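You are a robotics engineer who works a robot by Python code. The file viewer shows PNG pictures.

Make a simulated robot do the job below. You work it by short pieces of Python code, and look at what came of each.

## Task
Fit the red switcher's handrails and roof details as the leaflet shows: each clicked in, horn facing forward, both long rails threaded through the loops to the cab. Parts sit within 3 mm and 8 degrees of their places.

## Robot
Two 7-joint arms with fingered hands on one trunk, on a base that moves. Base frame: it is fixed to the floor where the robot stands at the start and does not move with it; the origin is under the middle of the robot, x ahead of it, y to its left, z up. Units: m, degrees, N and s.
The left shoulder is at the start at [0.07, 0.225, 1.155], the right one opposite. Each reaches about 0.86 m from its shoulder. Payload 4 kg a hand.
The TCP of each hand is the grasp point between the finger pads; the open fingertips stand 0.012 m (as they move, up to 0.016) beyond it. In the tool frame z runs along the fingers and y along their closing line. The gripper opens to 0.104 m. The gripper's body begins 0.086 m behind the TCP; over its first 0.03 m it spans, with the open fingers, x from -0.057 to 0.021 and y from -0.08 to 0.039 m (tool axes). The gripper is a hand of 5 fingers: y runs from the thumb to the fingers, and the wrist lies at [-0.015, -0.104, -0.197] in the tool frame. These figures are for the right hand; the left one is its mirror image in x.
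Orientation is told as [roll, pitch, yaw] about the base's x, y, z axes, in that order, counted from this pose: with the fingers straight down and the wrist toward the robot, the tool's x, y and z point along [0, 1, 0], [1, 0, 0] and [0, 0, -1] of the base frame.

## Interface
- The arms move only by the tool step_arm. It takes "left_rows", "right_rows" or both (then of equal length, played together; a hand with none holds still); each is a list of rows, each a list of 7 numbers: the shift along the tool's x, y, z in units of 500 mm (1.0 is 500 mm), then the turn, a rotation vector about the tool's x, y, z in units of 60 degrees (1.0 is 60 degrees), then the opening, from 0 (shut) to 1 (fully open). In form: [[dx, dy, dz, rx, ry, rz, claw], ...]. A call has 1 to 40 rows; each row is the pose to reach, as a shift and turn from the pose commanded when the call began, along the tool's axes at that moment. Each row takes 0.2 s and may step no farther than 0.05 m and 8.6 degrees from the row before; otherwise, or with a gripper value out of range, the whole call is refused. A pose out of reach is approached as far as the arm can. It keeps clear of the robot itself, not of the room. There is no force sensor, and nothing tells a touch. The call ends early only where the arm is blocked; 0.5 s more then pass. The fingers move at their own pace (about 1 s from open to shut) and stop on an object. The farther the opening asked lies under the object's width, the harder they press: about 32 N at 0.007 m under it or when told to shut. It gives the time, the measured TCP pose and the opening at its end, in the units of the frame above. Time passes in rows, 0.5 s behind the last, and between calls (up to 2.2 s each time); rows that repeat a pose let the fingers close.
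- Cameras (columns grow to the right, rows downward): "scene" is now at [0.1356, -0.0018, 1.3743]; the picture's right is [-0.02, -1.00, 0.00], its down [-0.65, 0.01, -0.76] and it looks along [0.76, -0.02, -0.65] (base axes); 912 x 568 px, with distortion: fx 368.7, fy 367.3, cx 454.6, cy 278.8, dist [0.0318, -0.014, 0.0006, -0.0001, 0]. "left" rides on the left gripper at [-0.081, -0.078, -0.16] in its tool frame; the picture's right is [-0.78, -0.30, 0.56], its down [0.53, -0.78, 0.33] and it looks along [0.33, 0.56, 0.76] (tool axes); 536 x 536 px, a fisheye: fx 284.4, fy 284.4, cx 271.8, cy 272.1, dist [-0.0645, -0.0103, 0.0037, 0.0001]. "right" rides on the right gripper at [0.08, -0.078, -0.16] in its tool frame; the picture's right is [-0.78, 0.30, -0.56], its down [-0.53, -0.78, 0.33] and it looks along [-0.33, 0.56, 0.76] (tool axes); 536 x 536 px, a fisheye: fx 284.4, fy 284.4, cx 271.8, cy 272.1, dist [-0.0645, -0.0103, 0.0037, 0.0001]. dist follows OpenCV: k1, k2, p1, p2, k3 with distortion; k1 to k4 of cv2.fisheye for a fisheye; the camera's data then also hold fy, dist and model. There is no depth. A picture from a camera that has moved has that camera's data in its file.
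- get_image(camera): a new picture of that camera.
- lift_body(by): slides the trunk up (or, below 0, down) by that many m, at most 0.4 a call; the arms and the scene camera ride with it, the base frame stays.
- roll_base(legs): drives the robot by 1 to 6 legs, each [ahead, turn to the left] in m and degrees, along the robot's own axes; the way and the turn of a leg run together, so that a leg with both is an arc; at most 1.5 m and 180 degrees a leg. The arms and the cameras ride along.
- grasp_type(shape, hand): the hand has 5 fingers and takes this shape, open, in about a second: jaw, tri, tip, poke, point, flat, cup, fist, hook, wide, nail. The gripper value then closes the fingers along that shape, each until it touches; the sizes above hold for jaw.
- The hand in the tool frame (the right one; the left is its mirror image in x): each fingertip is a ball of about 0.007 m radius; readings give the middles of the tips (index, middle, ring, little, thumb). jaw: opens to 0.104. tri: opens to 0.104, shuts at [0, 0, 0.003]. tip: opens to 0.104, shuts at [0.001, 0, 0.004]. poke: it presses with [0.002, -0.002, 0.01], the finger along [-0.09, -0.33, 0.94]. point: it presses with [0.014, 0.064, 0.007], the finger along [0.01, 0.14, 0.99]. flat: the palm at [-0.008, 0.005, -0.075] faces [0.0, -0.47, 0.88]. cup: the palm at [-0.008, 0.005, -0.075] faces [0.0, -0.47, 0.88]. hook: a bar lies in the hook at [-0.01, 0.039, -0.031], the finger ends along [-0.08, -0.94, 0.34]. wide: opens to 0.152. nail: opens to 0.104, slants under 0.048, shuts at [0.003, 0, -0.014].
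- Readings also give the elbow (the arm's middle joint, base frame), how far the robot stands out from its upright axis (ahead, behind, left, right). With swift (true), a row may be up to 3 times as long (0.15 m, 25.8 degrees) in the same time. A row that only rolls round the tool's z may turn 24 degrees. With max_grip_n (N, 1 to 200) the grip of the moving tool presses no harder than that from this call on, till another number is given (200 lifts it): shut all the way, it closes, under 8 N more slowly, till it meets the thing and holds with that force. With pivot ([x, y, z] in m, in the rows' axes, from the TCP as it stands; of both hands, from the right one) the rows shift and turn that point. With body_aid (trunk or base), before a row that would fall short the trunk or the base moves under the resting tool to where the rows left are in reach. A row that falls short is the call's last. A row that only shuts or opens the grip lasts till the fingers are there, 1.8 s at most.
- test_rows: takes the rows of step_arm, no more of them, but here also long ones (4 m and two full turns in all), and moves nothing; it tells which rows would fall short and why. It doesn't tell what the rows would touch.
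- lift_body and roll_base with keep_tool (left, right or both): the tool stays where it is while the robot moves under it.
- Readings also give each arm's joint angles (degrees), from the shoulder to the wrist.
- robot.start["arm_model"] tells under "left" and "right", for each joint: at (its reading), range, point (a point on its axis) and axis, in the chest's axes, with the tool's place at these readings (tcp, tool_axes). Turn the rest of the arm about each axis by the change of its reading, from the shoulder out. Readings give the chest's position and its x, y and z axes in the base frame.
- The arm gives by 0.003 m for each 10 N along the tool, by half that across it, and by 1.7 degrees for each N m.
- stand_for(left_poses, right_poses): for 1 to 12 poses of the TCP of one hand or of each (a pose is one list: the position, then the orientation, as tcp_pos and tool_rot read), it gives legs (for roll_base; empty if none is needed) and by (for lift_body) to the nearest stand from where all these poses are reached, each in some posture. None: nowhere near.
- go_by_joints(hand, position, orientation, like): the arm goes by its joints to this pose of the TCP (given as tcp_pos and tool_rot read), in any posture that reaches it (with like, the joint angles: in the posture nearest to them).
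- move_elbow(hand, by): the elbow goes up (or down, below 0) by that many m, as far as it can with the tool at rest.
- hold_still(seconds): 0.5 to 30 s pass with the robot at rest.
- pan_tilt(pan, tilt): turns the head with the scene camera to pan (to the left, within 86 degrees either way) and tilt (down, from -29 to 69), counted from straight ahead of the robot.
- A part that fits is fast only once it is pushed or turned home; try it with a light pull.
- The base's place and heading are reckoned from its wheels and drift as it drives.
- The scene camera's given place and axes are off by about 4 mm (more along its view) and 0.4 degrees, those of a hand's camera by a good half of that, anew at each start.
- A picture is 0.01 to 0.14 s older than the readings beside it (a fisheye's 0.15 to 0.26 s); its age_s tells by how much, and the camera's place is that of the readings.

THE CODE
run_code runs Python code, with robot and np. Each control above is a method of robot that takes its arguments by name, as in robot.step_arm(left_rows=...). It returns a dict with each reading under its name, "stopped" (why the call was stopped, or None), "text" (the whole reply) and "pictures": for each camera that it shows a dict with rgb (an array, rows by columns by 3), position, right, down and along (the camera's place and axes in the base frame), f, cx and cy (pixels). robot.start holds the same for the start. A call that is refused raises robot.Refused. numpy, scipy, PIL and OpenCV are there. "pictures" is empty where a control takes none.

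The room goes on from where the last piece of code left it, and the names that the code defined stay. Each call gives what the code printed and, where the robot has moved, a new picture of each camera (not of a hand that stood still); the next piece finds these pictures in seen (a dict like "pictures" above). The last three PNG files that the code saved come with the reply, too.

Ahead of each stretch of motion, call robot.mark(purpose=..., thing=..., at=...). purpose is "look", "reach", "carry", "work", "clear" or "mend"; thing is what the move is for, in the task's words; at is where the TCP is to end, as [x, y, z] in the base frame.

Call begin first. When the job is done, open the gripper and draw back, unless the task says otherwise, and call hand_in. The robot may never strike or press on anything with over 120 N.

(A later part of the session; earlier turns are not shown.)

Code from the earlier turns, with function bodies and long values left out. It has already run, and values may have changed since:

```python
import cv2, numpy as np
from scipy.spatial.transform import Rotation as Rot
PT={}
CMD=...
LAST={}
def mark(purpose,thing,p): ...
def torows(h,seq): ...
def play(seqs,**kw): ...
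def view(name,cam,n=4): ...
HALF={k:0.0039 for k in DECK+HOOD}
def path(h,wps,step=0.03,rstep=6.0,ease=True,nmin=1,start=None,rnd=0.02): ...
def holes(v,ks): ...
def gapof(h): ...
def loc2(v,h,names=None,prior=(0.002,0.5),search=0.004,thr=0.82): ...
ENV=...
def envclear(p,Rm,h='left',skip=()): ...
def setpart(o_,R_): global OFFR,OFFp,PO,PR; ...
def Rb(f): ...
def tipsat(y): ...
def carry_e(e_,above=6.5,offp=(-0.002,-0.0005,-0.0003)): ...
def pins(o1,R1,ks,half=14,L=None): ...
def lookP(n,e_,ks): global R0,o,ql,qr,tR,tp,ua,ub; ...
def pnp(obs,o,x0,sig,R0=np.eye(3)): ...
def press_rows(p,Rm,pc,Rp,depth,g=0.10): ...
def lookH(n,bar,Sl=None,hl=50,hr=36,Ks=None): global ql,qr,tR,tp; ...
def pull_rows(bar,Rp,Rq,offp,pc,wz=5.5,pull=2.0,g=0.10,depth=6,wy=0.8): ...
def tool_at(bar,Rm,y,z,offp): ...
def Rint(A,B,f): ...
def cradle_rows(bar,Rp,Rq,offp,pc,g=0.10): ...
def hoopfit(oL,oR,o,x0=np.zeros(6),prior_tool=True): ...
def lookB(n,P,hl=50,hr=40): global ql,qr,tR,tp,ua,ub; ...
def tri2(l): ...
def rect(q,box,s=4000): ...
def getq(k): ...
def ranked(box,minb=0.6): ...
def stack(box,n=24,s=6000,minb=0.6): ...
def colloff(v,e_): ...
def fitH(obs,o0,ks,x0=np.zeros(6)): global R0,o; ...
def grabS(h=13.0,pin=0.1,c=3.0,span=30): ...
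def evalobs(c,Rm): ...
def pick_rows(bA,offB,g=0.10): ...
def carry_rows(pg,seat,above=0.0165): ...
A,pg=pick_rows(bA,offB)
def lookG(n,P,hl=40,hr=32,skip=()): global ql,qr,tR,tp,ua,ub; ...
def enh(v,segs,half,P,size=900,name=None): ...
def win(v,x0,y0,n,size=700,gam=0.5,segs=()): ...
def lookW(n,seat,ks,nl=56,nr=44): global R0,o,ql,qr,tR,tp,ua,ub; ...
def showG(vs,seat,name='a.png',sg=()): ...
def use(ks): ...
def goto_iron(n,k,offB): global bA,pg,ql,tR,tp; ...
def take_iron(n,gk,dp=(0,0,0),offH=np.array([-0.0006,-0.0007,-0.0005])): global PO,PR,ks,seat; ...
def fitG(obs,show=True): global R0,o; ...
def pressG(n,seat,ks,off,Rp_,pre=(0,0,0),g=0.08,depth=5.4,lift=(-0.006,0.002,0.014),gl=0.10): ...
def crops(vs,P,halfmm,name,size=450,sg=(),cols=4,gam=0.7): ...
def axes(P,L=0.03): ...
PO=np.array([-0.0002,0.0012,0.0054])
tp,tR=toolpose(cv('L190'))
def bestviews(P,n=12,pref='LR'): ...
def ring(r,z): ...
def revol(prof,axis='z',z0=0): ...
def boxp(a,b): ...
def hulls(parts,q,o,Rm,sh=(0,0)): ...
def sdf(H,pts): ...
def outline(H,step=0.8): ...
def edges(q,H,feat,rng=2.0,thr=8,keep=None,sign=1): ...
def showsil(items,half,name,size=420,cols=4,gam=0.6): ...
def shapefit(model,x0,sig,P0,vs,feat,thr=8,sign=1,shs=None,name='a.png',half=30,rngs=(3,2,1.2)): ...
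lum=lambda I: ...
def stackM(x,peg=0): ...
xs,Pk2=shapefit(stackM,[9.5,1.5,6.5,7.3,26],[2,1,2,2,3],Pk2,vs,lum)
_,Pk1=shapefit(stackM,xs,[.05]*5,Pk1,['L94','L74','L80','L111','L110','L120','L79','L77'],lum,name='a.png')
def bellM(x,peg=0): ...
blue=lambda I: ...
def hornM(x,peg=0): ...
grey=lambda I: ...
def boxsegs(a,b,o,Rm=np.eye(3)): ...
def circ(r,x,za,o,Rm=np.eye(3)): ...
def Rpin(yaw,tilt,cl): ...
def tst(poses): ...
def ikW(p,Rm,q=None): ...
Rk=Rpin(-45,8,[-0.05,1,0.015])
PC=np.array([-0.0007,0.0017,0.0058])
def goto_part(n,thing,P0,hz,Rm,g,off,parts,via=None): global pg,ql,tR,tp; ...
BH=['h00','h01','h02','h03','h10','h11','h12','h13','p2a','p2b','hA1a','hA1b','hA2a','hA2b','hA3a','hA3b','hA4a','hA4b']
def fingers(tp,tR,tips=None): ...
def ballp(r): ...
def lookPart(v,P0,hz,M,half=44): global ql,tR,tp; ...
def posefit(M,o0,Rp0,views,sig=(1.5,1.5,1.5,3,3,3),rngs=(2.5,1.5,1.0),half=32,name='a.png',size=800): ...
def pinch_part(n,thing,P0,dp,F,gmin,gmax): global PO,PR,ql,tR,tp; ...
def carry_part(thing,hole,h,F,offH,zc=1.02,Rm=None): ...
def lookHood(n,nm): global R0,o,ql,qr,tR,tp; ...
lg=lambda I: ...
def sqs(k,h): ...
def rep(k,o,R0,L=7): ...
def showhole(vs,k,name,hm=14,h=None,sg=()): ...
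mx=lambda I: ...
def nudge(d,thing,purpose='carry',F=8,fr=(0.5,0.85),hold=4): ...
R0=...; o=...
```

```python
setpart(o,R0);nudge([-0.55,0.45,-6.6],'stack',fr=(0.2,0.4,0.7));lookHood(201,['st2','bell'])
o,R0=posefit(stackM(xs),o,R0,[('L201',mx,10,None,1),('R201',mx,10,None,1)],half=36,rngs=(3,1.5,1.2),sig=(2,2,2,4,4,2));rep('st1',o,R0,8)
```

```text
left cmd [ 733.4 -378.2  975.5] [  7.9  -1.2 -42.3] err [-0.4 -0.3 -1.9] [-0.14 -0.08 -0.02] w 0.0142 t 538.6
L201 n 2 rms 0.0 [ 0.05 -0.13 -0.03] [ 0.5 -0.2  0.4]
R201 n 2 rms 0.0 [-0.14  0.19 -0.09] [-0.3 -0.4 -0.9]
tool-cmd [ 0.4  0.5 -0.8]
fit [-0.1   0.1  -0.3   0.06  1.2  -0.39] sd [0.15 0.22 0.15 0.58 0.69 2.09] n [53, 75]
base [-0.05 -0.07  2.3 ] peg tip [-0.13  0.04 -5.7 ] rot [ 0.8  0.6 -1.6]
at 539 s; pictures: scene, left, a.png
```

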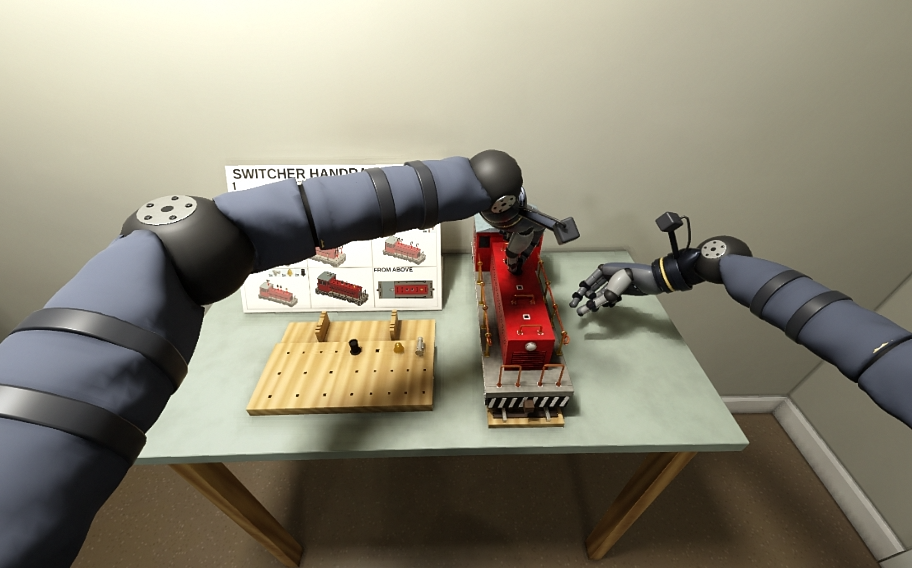

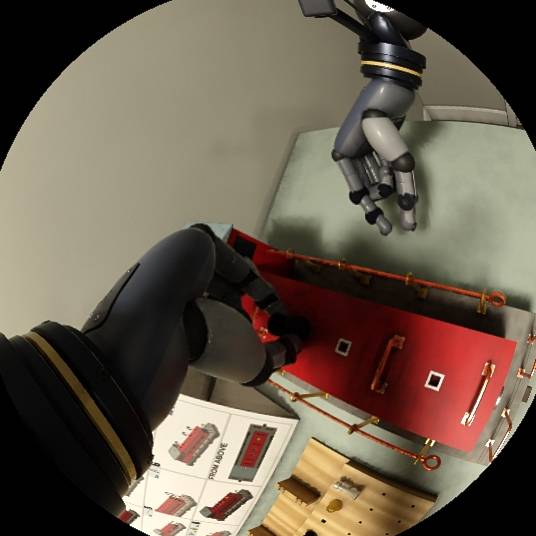

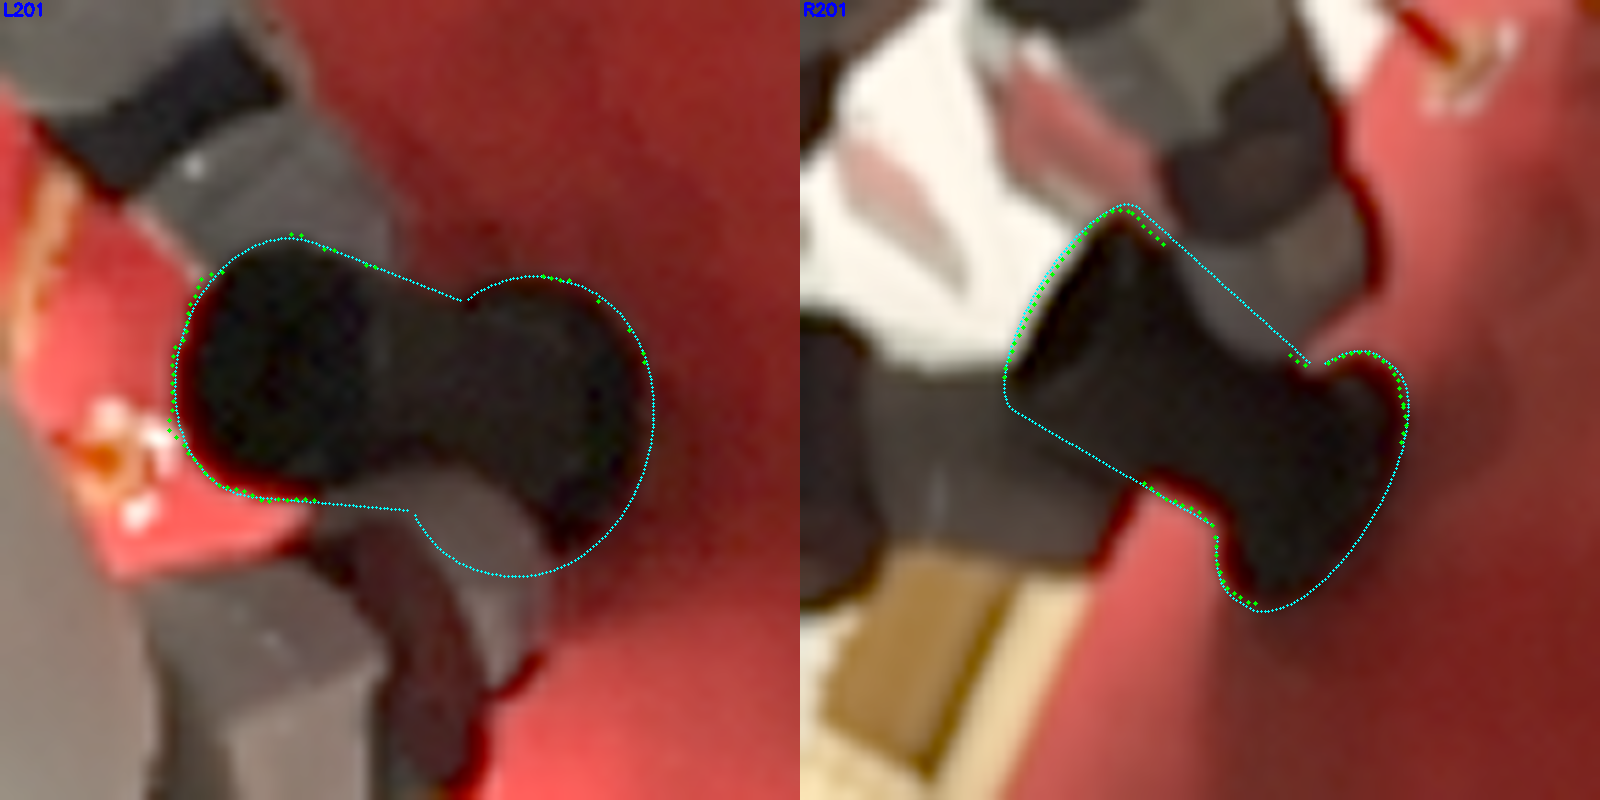

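```python
setpart(o,R0);zfl=CMD['left']['p'][2]-0.0023
p0=CMD['left']['p'].copy();S=[(p0+[0,0,-z/1000],Rk,0) for z in(0.8,2.3,4.2,6.0,6.8,6.8,6.8,6.8)]
mark('work','stack',S[-1][0]);play({'left':S},max_grip_n=14);print(gapof('left'),LAST['left_fingertips']);lookHood(202,['st2','bell'])
o,R0=posefit(stackM(xs),PT['st1'].copy(),np.eye(3),[('L202',mx,8,None,1),('R202',mx,8,None,1)],half=36,rngs=(3,1.5,1.2),sig=(2,2,2,4,4,2));rep('st1',o,R0,8);print('base in tool',(tR.T@(o-tp)*1000).round(1),(PO*1000).round(1))
```

```text
left cmd [ 733.4 -378.2  968.7] [  7.9  -1.2 -42.3] err [0.8 1.2 2.5] [-0.2  -0.3  -0.01] w 0.0122 t 540.3
0.023622446951998853 [[-0.0006, 0.0112, 0.0033], [0.0079, -0.0032, -0.0581], [0.0247, -0.0045, -0.0648], [0.0363, -0.0062, -0.0696], [-0.0001, -0.0124, 0.0024]]
L202 n 2 rms 0.0 [ 0.09 -0.1  -0.02] [ 0.9 -0.3 -0.3]
R202 n 2 rms 0.0 [-0.13  0.2  -0.1 ] [-0.3 -0.3 -1. ]
tool-cmd [-0.   1.4  2.7]
fit [ 0.07  0.23 -0.03  0.3  -0.02 -0.22] sd [0.13 0.13 0.12 0.41 0.68 1.99] n [103, 93]
base [ 0.07  0.23 -0.03] peg tip [ 0.08  0.28 -8.03] rot [ 0.3 -0.  -0.2]
base in tool [-3.7  0.8 20. ] [-3.7 -0.  21. ]
at 540 s; pictures: scene, left, a.png
```

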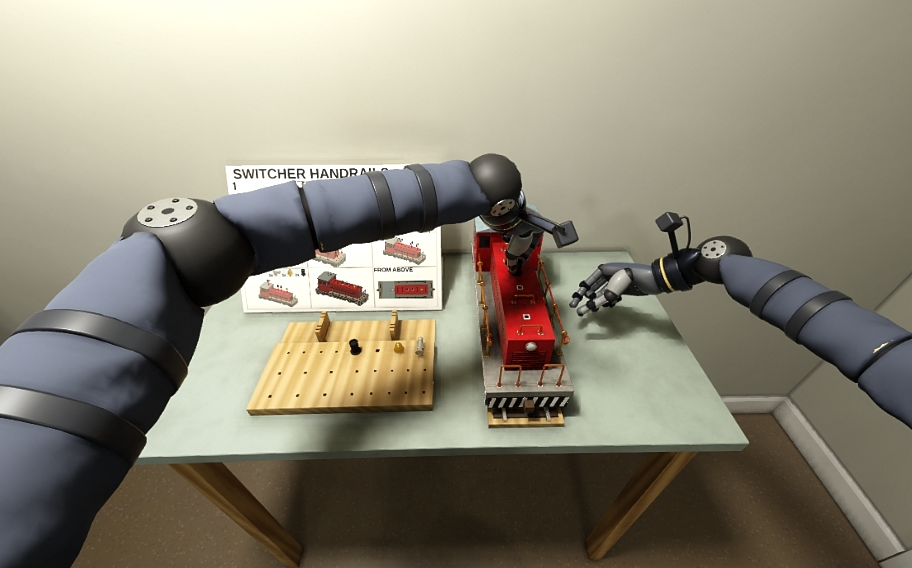

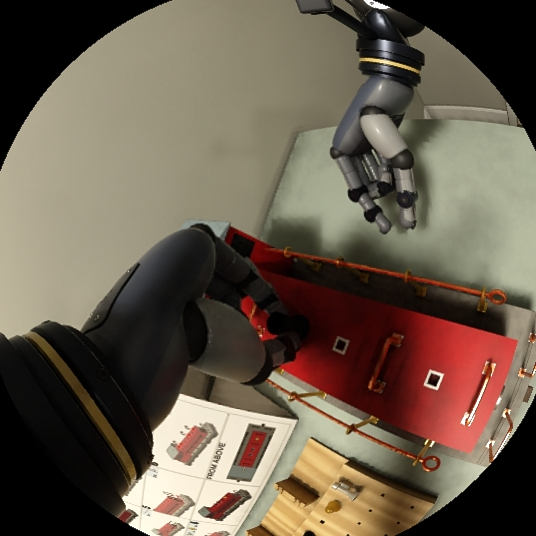

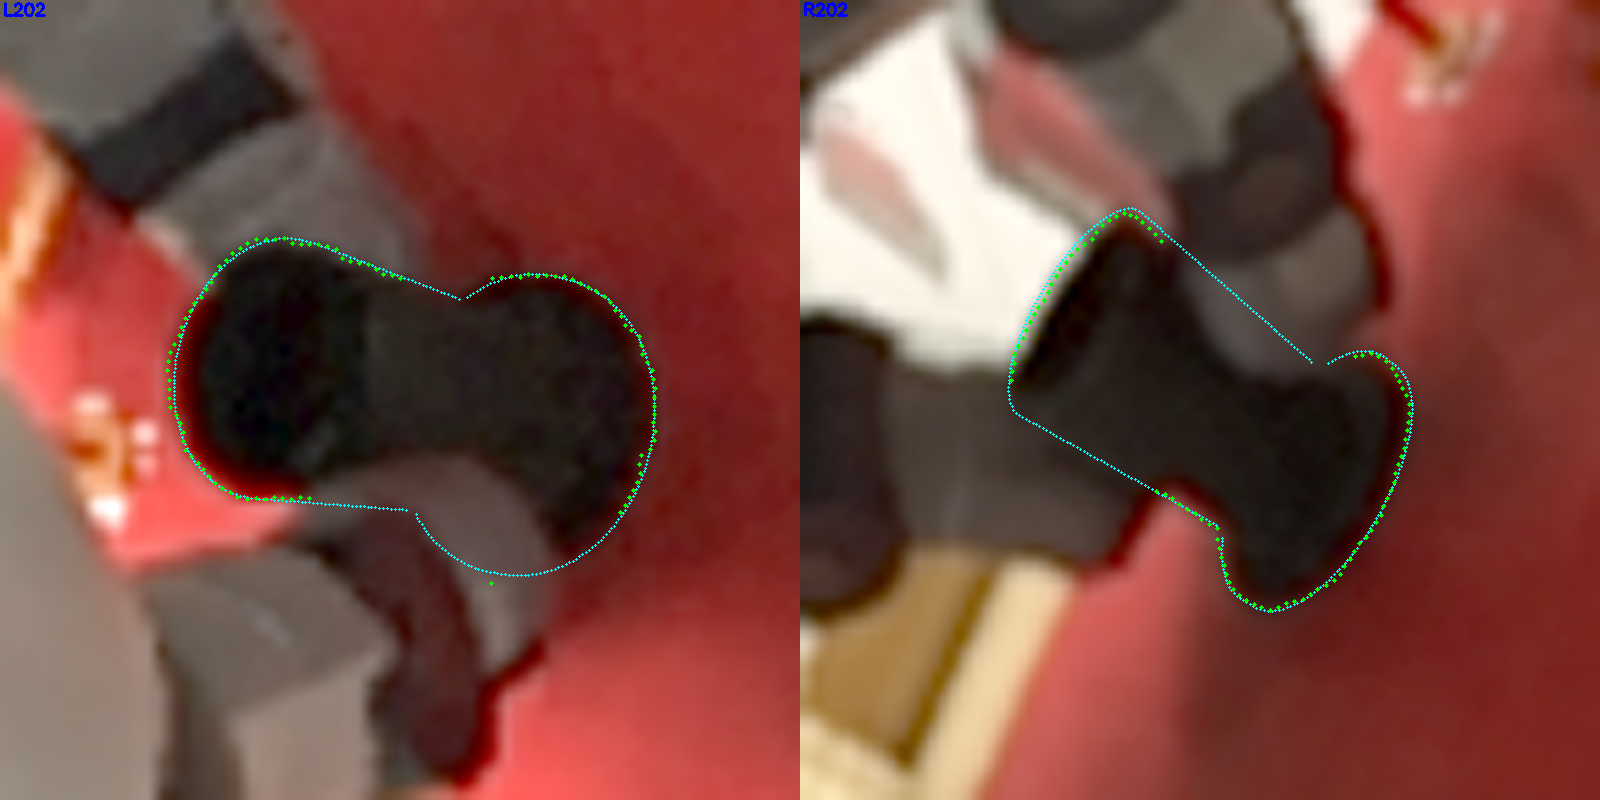

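```python
p0=CMD['left']['p'].copy();S=[(np.r_[p0[:2],z/1000],Rk,0) for z in(971.0,972.8,973.8,974.2,974.2,974.2,974.2)]
mark('work','stack',S[-1][0]);play({'left':S},max_grip_n=8);print(gapof('left'),LAST['left_fingertips']);lookHood(203,['st2','bell'])
o,R0=posefit(stackM(xs),PT['st1'].copy(),np.eye(3),[('L203',mx,8,None,1),('R203',mx,8,None,1)],half=36,rngs=(3,1.5,1.2),sig=(2,2,2,4,4,2));rep('st1',o,R0,8);print('base in tool',(tR.T@(o-tp)*1000).round(1),(PO*1000).round(1))
```

```text
left cmd [ 733.4 -378.2  974.2] [  7.9  -1.2 -42.3] err [ 0.6  1.3 -1.3] [ 0.01 -0.21 -0.11] w 0.0113 t 542.3
0.02611110874704481 [[-0.0005, 0.012, 0.0038], [0.0079, -0.0026, -0.0551], [0.0251, -0.0066, -0.0625], [0.0368, -0.007, -0.0684], [-0.0008, -0.0141, 0.0031]]
L203 n 2 rms 0.01 [0.07 0.03 0.05] [ 0.5  0.  -0.7]
R203 n 2 rms 0.0 [-0.12  0.18 -0.13] [-0.3 -0.5 -0.8]
tool-cmd [ 0.4  1.1 -1.1]
fit [ 0.07  0.06  0.21  0.42 -0.7  -0.31] sd [0.13 0.16 0.12 0.44 0.6  2.02] n [91, 106]
base [0.07 0.06 0.21] peg tip [ 0.17  0.12 -7.79] rot [ 0.4 -0.7 -0.3]
base in tool [-4.1  0.4 21.4] [-3.7 -0.  21. ]
at 542 s; pictures: scene, a.png
```

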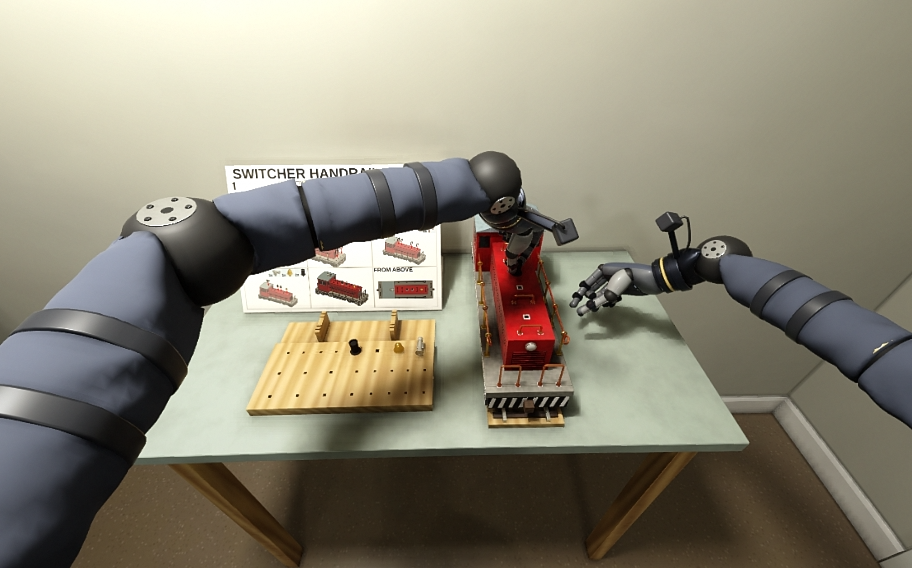

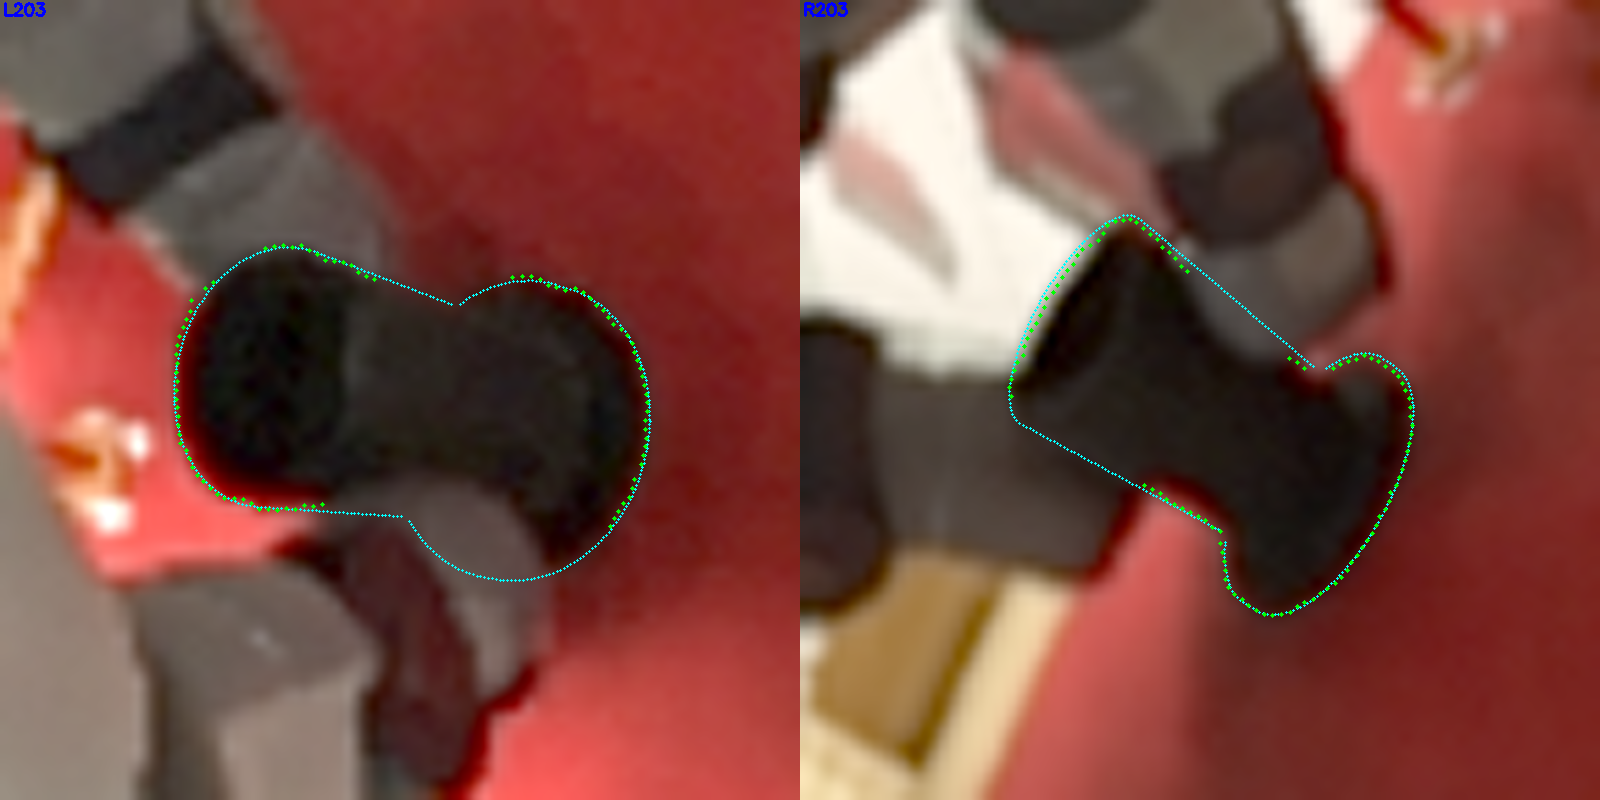

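```python
use(['st1']);ENV['st1']=(PT['st1']-[0.009,0.009,0],PT['st1']+[0.009,0.009,0.026])
def let_go(thing,zn,g=0.21,up=24):
    p0=CMD['left']['p'].copy();Rm=CMD['left']['R'].copy();pn=np.r_[p0[:2],zn]
    S=[(pn,Rm,0),(pn,Rm,g),(pn,Rm,g),(pn+[0,0,0.004],Rm,g),(pn+[0,0,0.013],Rm,g),(pn+[0,0.001,up/1000],Rm,g)];return S
def go_on(n,S0,thing0,thing,P0,hz,Rm,g,off,zc=1.015):
    global pg
    pg=P0+[0,0,hz/1000]-Rm@PC-off;p0,Rc,_=S0[-1]
    wp=[(np.array([0.8*p0[0]+0.2*pg[0],-0.315,max(p0[2]+0.012,zc)]),Rint(Rc,Rm,0.35),g),(np.array([0.25*p0[0]+0.75*pg[0]-0.005,0.4*-0.29+0.6*pg[1],0.94]),Rint(Rc,Rm,0.8),g),(pg+[0,0,0.032],Rm,g)]
    S=path('left',wp,step=0.04,rstep=6.5,start=S0[-1],ease=False);S+=[(pg+[0,0,z/1000],Rm,g) for z in(21,11,4,0,0,0,0)]
    print([min((v,k_) for k_,v in envclear(p,R_).items() if k_!='parts') for p,R_,_ in S[:-3]],[np.round((p-pg)*1000).tolist() for p,_,_ in S[-10:-6]])
    t=robot.test_rows(left_rows=torows('left',S0+S))['text']
    if not t.startswith('every'): print(t);return
    mark('clear',thing0,S0[-1][0]);play({'left':S0},max_grip_n=8)
    mark('reach',thing,pg);play({'left':S});print(LAST['left_fingertips']);view('L%d'%n,'left',6);holes('L%d'%n,BH)
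PC=np.array([-0.0007,0.0012,0.0058])
go_on(204,let_go('stack',0.9728),'stack','stack',Pk1,16,Rk,0.22,np.array([-0.0005,0.0001,-0.0009]));lookPart('L204',Pk1,16,stackM(xs))
qr=loc2('R204','right',names=['st2','bell'],thr=0.75)
o,R0=posefit(stackM(xs),PT['st1'].copy(),np.eye(3),[('R204',mx,8,None,1)],half=36,rngs=(2,1.2),sig=(2,0.2,2,1,4,2),name='b.png');rep('st1',o,R0,8)
```

```text
[(29, 'st1'), (58, 'hood'), (58, 'stL'), (70, 'stL'), (90, 'stL'), (113, 'stL'), (92, 'board'), (67, 'board'), (43, 'board'), (32, 'board'), (22, 'board'), (15, 'board'), (11, 'board')] [[7.0, -59.0, 80.0], [4.0, -29.0, 56.0], [0.0, -0.0, 32.0], [0.0, 0.0, 21.0]]
left cmd [ 733.4 -377.2  996.8] [  7.9  -1.2 -42.3] err [ 0.9 -1.3 -1.6] [-0.07 -0.15 -0.11] w 0.0218 t 544.6
left cmd [673.6 -83.  839.9] [  7.9  -1.2 -42.3] err [-0.2  0.  -1.6] [ 0.01 -0.21 -0.11] w 0.022 t 547.9
[[-0.0001, 0.0177, 0.0041], [0.009, -0.0031, -0.0473], [0.0244, -0.0068, -0.0546], [0.0372, -0.008, -0.062], [0.0, -0.0196, 0.0029]]
h00 [-1.62  1.75] h01 [-1.58  2.75] h02 [-1.5   3.46] h03 [-1.61  3.23] h10 [-1.44  1.73] h11 [-1.65  2.16] h12 [-1.93  2.59] h13 [-1.59  2.79] p2a [-1.28  2.08] p2b [-0.32  2.58] hA1a [-1.68  3.8 ] hA1b [-0.89  3.52] hA2a [-0.52  2.71] hA2b [-0.14  2.38] hA3a [-1.61  3.19] hA3b [-1.34  3.23] hA4a [-1.06  2.88] hA4b [-0.64  2.11] 
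L204 n 18 rms 0.28 [ 0.02 -0.06  0.  ] [-0.3 -2.3 -0.3]
tool-cmd [-0.9  0.4 -1.2] part in tool [-0.6  1.7  5.5] tips rel part [[13.6, -11.5, 15.9], [-14.1, 13.6, 16.2]]
R204 n 2 rms 0.0 [-0.11  0.16 -0.14] [-0.3 -0.5 -0.8]
fit [ 0.61  3.75 -1.86 -0.23 -0.01 -0.12] sd [0.21 0.99 0.5  0.85 0.46 1.99] n [135]
base [ 0.61  3.75 -1.86] peg tip [ 0.61  3.71 -9.86] rot [-0.2 -0.  -0.1]
at 548 s; pictures: scene, left, a.png, b.png
```

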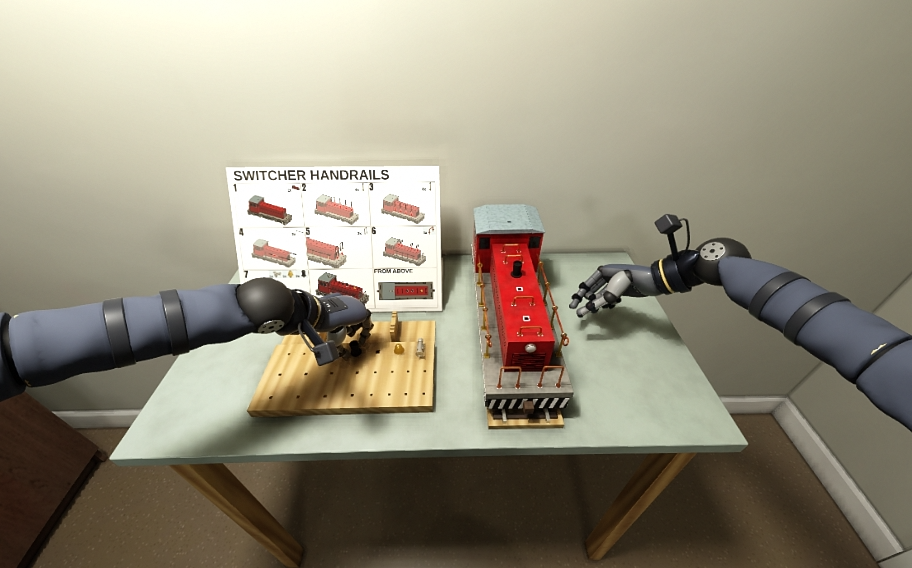

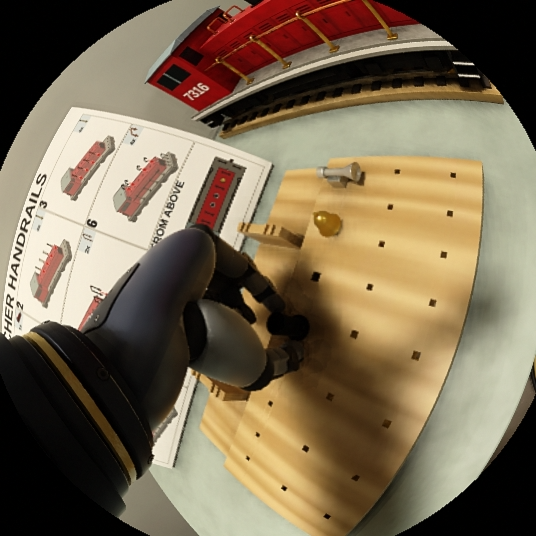

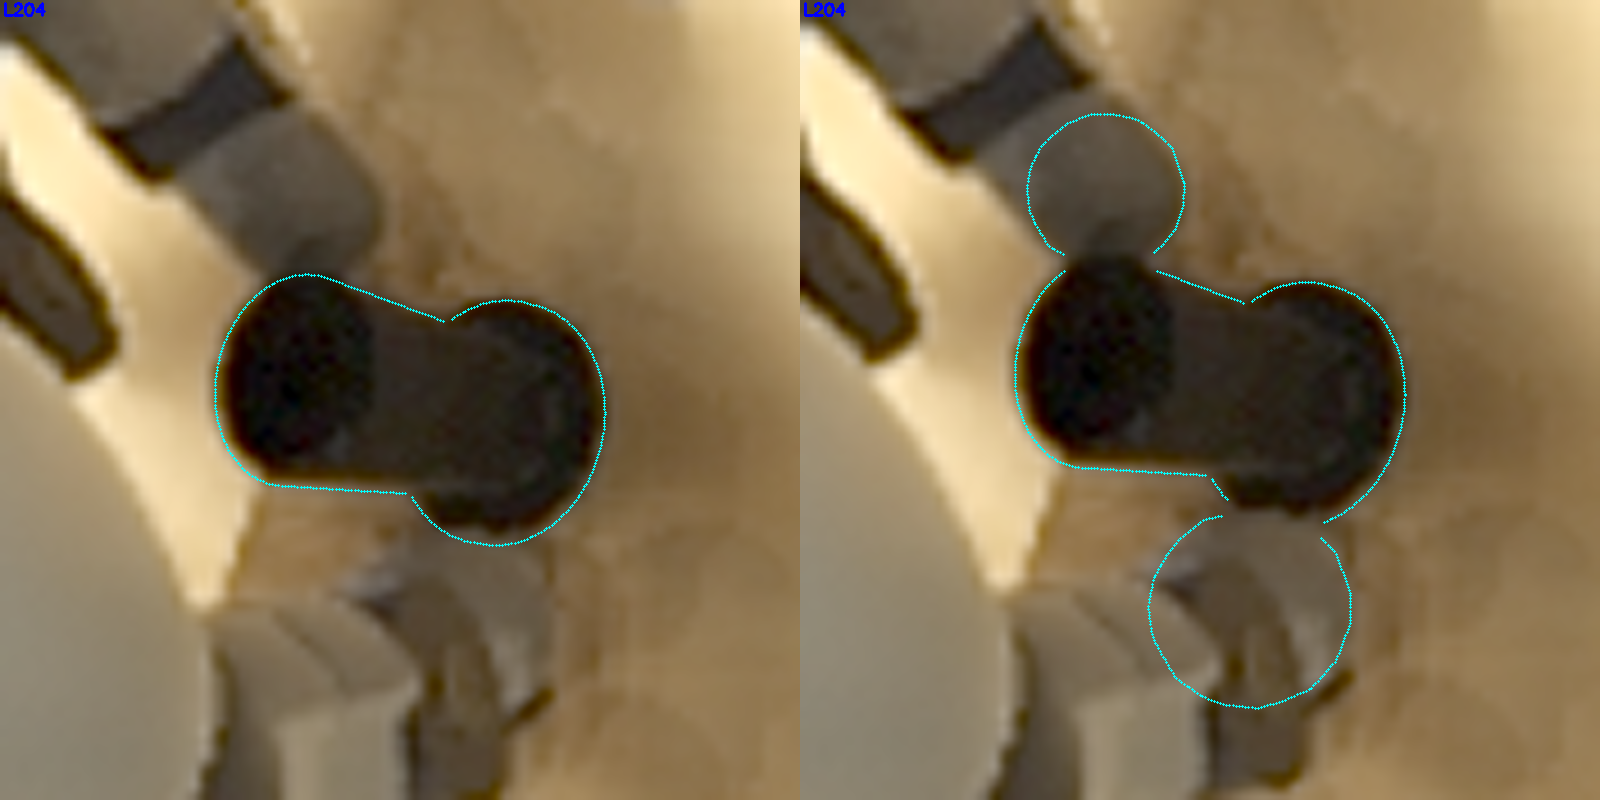

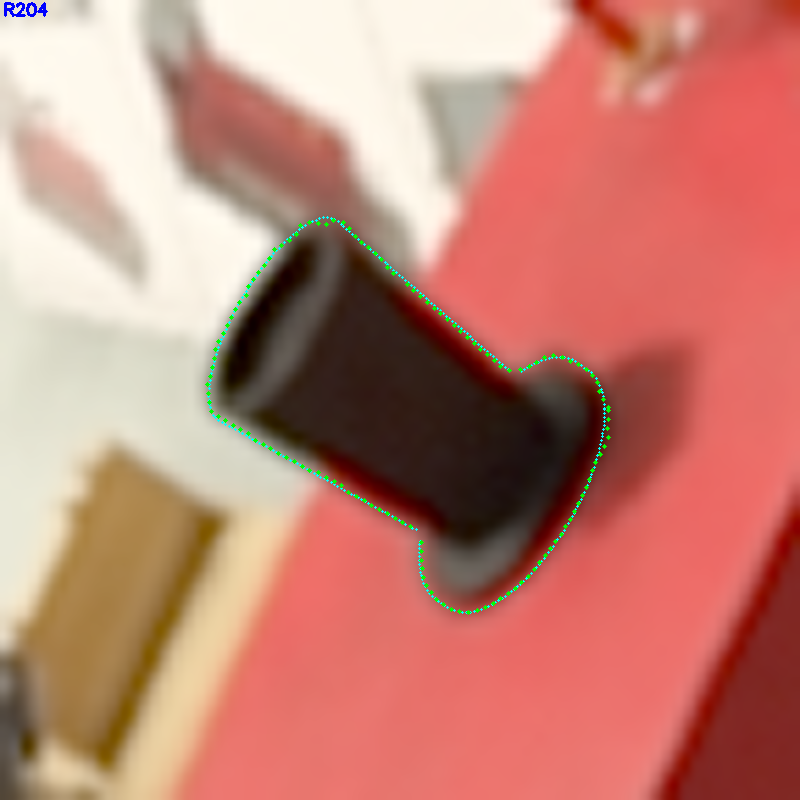

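```python
if pinch_part(205,'stack',Pk1,Rk@[0,0.0005,0],8,0.024,0.032):
    carry_part('stack',PT['st2'],12,8,np.array([-0.0007,0.0,0.0006]));lookHood(206,['st2','bell'])
    o,R0=posefit(stackM(xs,8),o+[-0.0005,-0.0004,0.001],R0,[('L206',mx,10,None,1),('R206',mx,10,None,1)],half=36,rngs=(3.5,2.5,1.5,1.2),sig=(3,3,3,8,8,3));rep('st2',o,R0,8);showhole(['L206','R206'],'st2','b.png')
```

```text
left cmd [674.  -83.4 839.9] [  7.9  -1.2 -42.3] err [ 0.6 -0.3 -1.6] [ 0.01 -0.21 -0.11] w 0.0095 t 550.0
gap 0.024233035303073365 [[-0.001, 0.0098, 0.0044], [0.0078, -0.003, -0.0566], [0.0254, -0.0057, -0.0641], [0.0354, -0.0076, -0.0691], [-0.0006, -0.0144, 0.0032]]
h01 [1.13 1.28] h02 [1.09 1.82] h03 [0.82 1.8 ] h10 [0.99 0.8 ] h11 [0.97 0.94] h12 [0.87 0.74] h13 [0.95 1.24] p2a [0.88 1.11] p2b [0.98 1.06] hA1a [0.73 2.09] hA1b [1.04 1.95] hA2a [1.31 1.47] hA2b [1.27 1.38] hA3a [0.8  1.74] hA3b [0.83 1.61] hA4a [0.96 1.37] hA4b [1.   1.14] 
L205 n 17 rms 0.21 [-0.18  0.01  0.08] [ 1.  -1.4  0.6]
tool-cmd [-0.4  0.2 -0.8] base in tool [-3.1  0.3 21.7]
[(49, 0), (59, 10), (74, 25), (94, 45), (118, 68), (124, 86), (101, 100), (81, 78), (70, 56), (67, 54), (48, 32), (32, 22), (23, 12), (19, 5), (17, 1)]
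left cmd [ 695.8 -377.9  984.5] [  7.9  -1.2 -42.3] err [-0.1  1.4 -1.9] [ 0.01 -0.21 -0.11] w 0.0092 t 554.5
gap 0.024233035303073365 [[-0.001, 0.0098, 0.0044], [0.0078, -0.0017, -0.0576], [0.0252, -0.0056, -0.0643], [0.037, -0.005, -0.0716], [-0.0006, -0.0144, 0.0032]]
L206 n 1 rms 0.0 [ 0.05  0.15 -0.08] [-0.6 -0.6 -0.3]
R206 n 1 rms 0.0 [-0.1   0.17 -0.17] [-0.3 -0.5 -0.7]
tool-cmd [-0.4  0.7 -0.4]
fit [-0.46  0.07  0.53  1.62  0.66  0.64] sd [0.12 0.12 0.12 0.39 0.64 3.08] n [103, 90]
base [-0.61  0.27 12.53] peg tip [-0.7   0.47  4.53] rot [1.4 0.7 0.7]
at 555 s; pictures: scene, left, a.png, b.png
```

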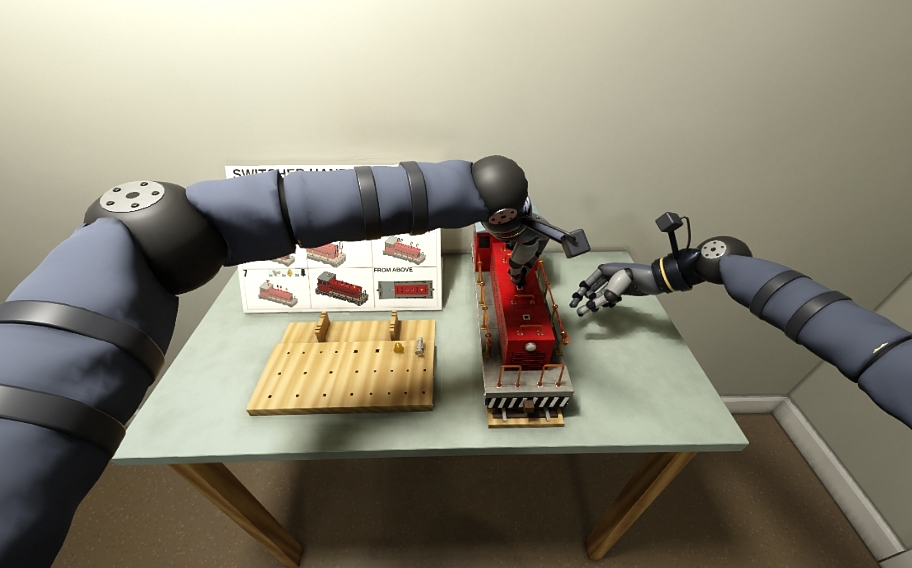

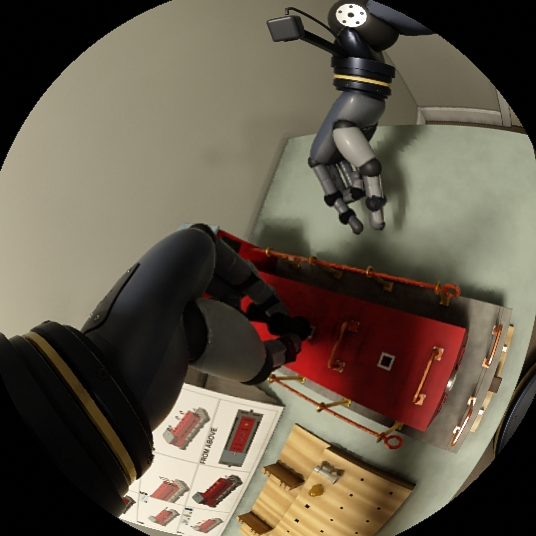

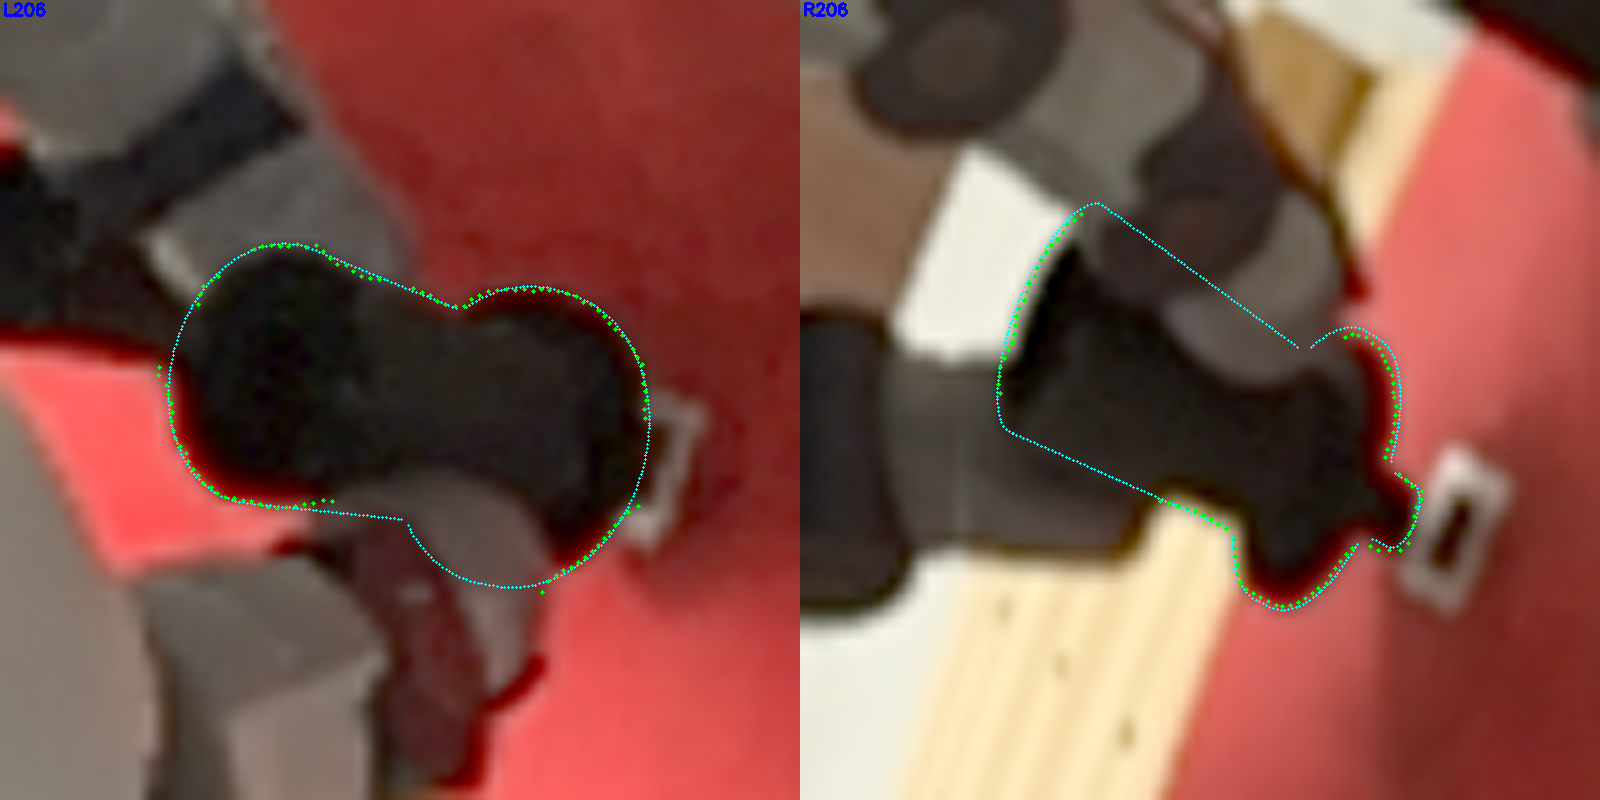

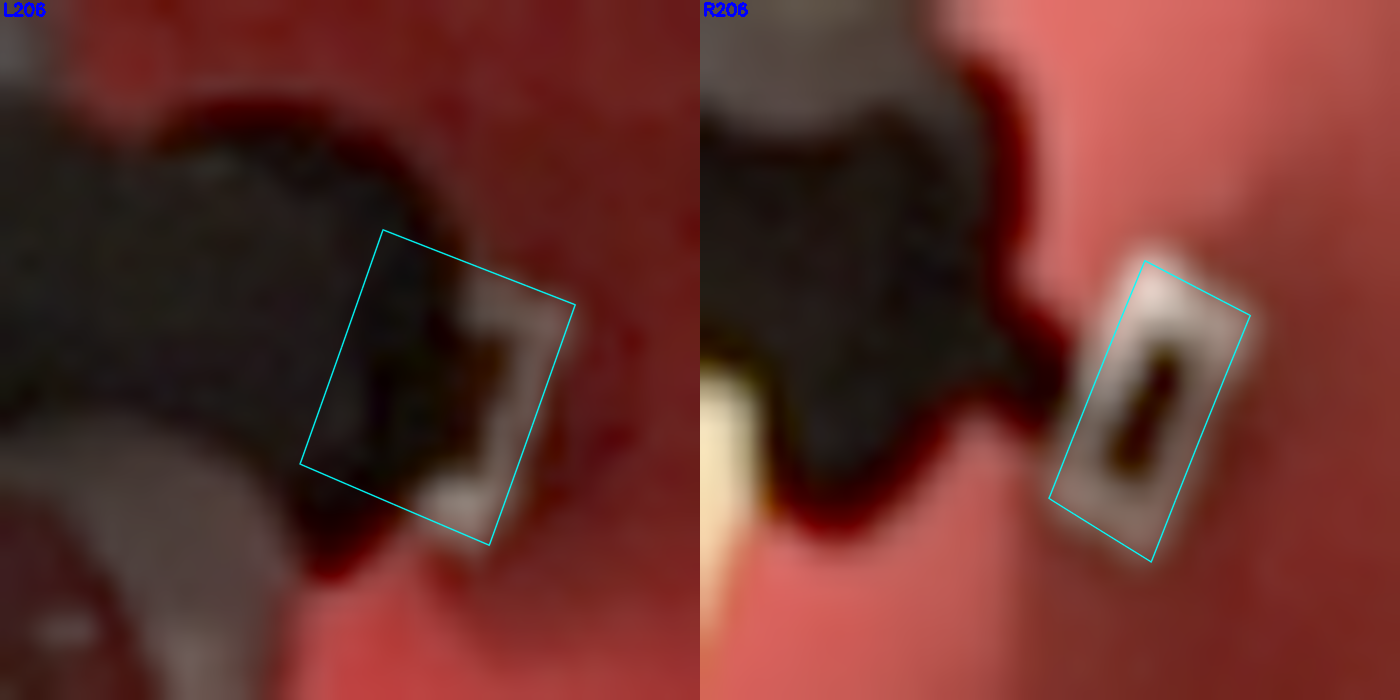

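```python
setpart(o,R0);nudge([0.35,-0.05,-9.3],'stack',fr=(0.25,0.45,0.6,0.8));lookHood(207,['bell'])
o,R0=posefit(stackM(xs),o,R0,[('L207',mx,8,None,1),('R207',mx,8,None,1)],half=36,rngs=(3,1.5,1.2),sig=(2,2,2,4,4,2));rep('st2',o,R0,8)
```

```text
left cmd [ 696.2 -378.   975.2] [  7.9  -1.2 -42.3] err [-0.5  0.9 -0.6] [ 0.01 -0.21 -0.11] w 0.0092 t 556.2
L207 n 1 rms 0.0 [ 0.16 -0.14 -0.02] [ 0.9 -0.6  0.2]
R207 n 1 rms 0.0 [-0.09  0.18 -0.16] [-0.3 -0.5 -0.8]
tool-cmd [-0.3  1.6  0.1]
fit [-0.13 -0.61 -0.1  -1.75  0.5  -0.1 ] sd [0.16 0.15 0.12 0.45 0.76 1.98] n [80, 84]
base [-0.19  0.49  3.61] peg tip [-0.33  0.43 -4.39] rot [-0.5  1.   0.6]
at 556 s; pictures: scene, left, a.png
```

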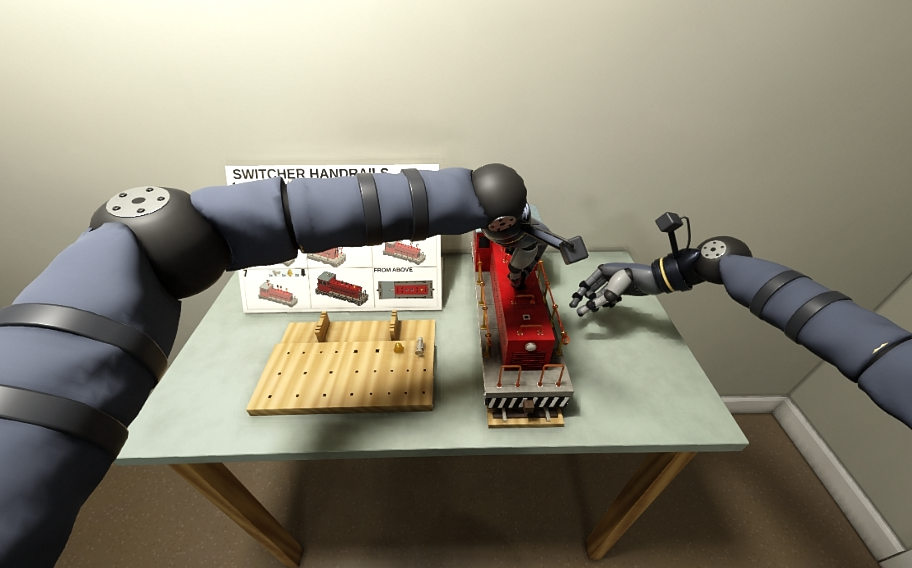

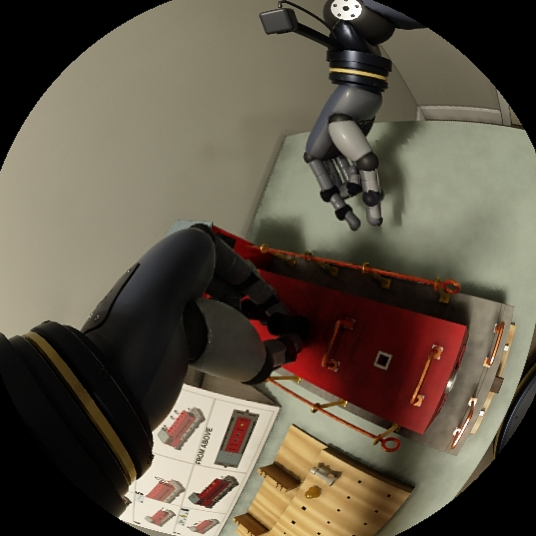

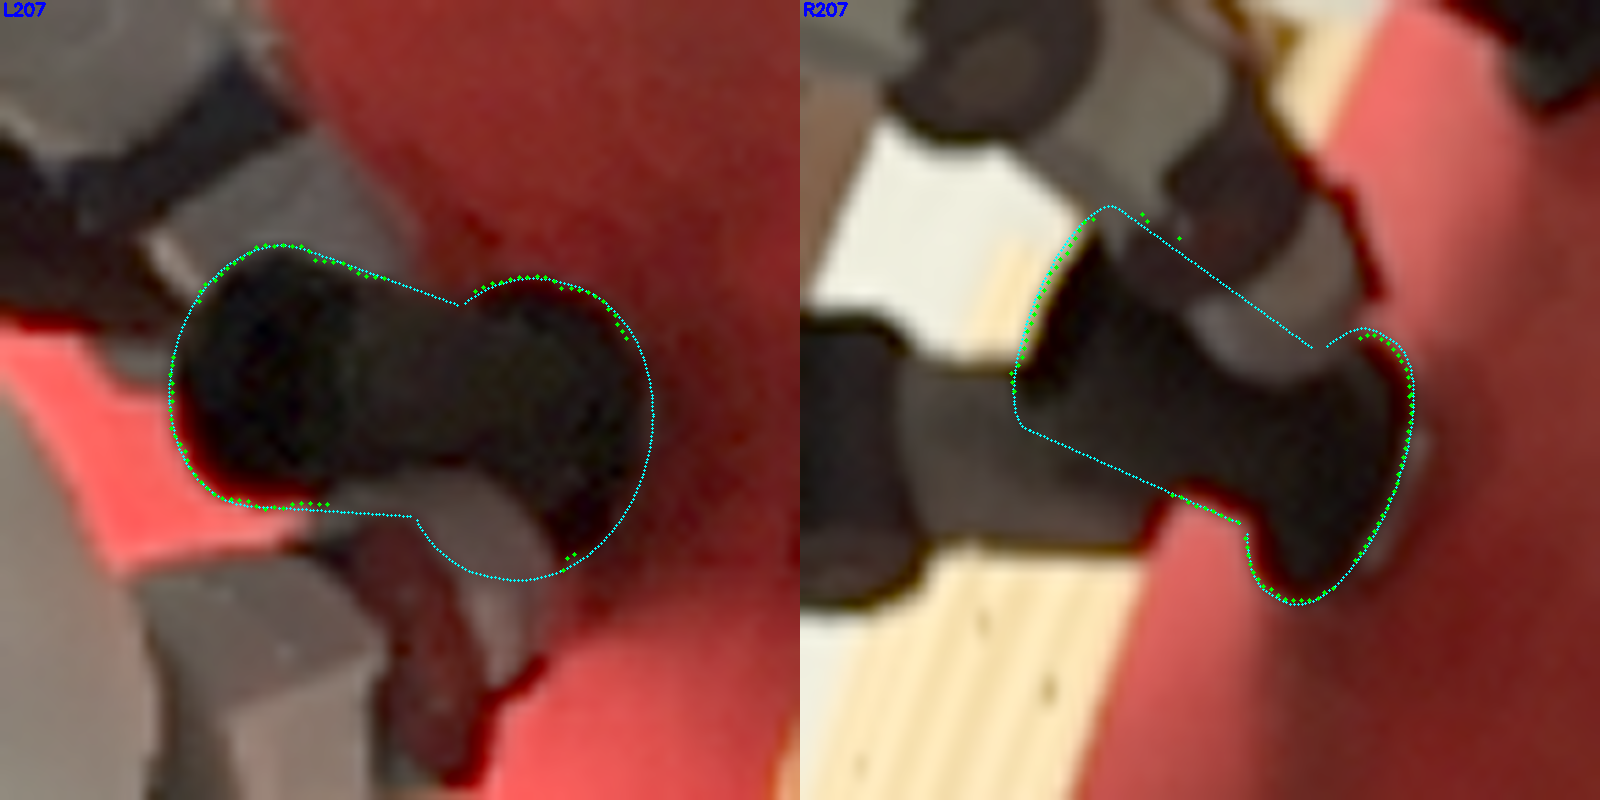

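```python
def press_home(n,thing,k,M,h0,views,nm,over=4.8,pull=1.2,F=14,Fp=8,dxy=(0,0),half=36,L=8):
    global o,R0,zn
    p0=CMD['left']['p'].copy();Rm=CMD['left']['R'].copy();zn=p0[2]-h0/1000;xy=p0[:2]+np.array(dxy)/1000
    S=[(np.r_[xy,zn+z/1000],Rm,0) for z in(h0*0.6,0.3,-over*0.45,-over*0.85,-over,-over,-over,-over)]
    mark('work',thing,S[-1][0]);play({'left':S},max_grip_n=F);print(gapof('left'));lookHood(n,nm)
    o,R0=posefit(M,PT[k].copy(),np.eye(3),[(w[0]+str(n),)+tuple(w[1:]) for w in views],half=half,rngs=(3,1.5,1.2),sig=(2,2,2,4,4,2),name='a.png');rep(k,o,R0,L);print('base in tool',(tR.T@(o-tp)*1000).round(1),(PO*1000).round(1))
    if (o-PT[k])[2]>0.0007 or not pull: return
    S=[(np.r_[xy,zn+z/1000],Rm,0) for z in(-over*0.45,-0.3,pull*0.7,pull,pull,pull,pull)]
    mark('work',thing,S[-1][0]);play({'left':S},max_grip_n=Fp);print(gapof('left'));lookHood(n+1,nm)
    o,R0=posefit(M,PT[k].copy(),np.eye(3),[(w[0]+str(n+1),)+tuple(w[1:]) for w in views],half=half,rngs=(3,1.5,1.2),sig=(2,2,2,4,4,2),name='b.png');rep(k,o,R0,L);print('base in tool',(tR.T@(o-tp)*1000).round(1))
setpart(o,R0);press_home(208,'stack','st2',stackM(xs),3.6,[('L',mx,8,None,1),('R',mx,8,None,1)],['bell'],dxy=(0,-0.3))
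```

```text
left cmd [ 696.2 -378.3  966.8] [  7.9  -1.2 -42.3] err [0.1 1.2 4.8] [-0.26 -0.51 -0.01] w 0.0082 t 558.1
0.023062740513651016
L208 n 1 rms 0.0 [ 0.05 -0.08  0.01] [ 0.5 -0.1  0.1]
R208 n 1 rms 0.0 [-0.1   0.18 -0.17] [-0.3 -0.6 -0.8]
tool-cmd [0.4 1.5 4.4]
fit [ 0.19  0.18  0.25  0.58 -0.25 -0.15] sd [0.16 0.16 0.13 0.46 0.83 1.99] n [65, 71]
base [0.19 0.18 0.25] peg tip [ 0.22  0.26 -7.75] rot [ 0.6 -0.2 -0.2]
base in tool [-4.4 -0.2 19.3] [-4.3  0.1 20.1]
left cmd [ 696.2 -378.3  972.8] [  7.9  -1.2 -42.3] err [ 0.7  0.3 -1.8] [ 0.08 -0.14 -0.11] w 0.0086 t 559.6
0.022738073797047984
L209 n 1 rms 0.0 [ 0.11 -0.05 -0.03] [ 0.4 -0.5  0.1]
R209 n 1 rms 0.0 [-0.1   0.17 -0.16] [-0.3 -0.5 -0.8]
tool-cmd [ 0.1  1.6 -1.4]
fit [ 0.04  0.1   0.17  0.2  -0.23 -0.13] sd [0.14 0.13 0.11 0.42 0.68 1.97] n [86, 86]
base [0.04 0.1  0.17] peg tip [ 0.07  0.13 -7.83] rot [ 0.2 -0.2 -0.1]
base in tool [-4.4  0.2 19.7]
at 560 s; pictures: scene, left, a.png, b.png
```

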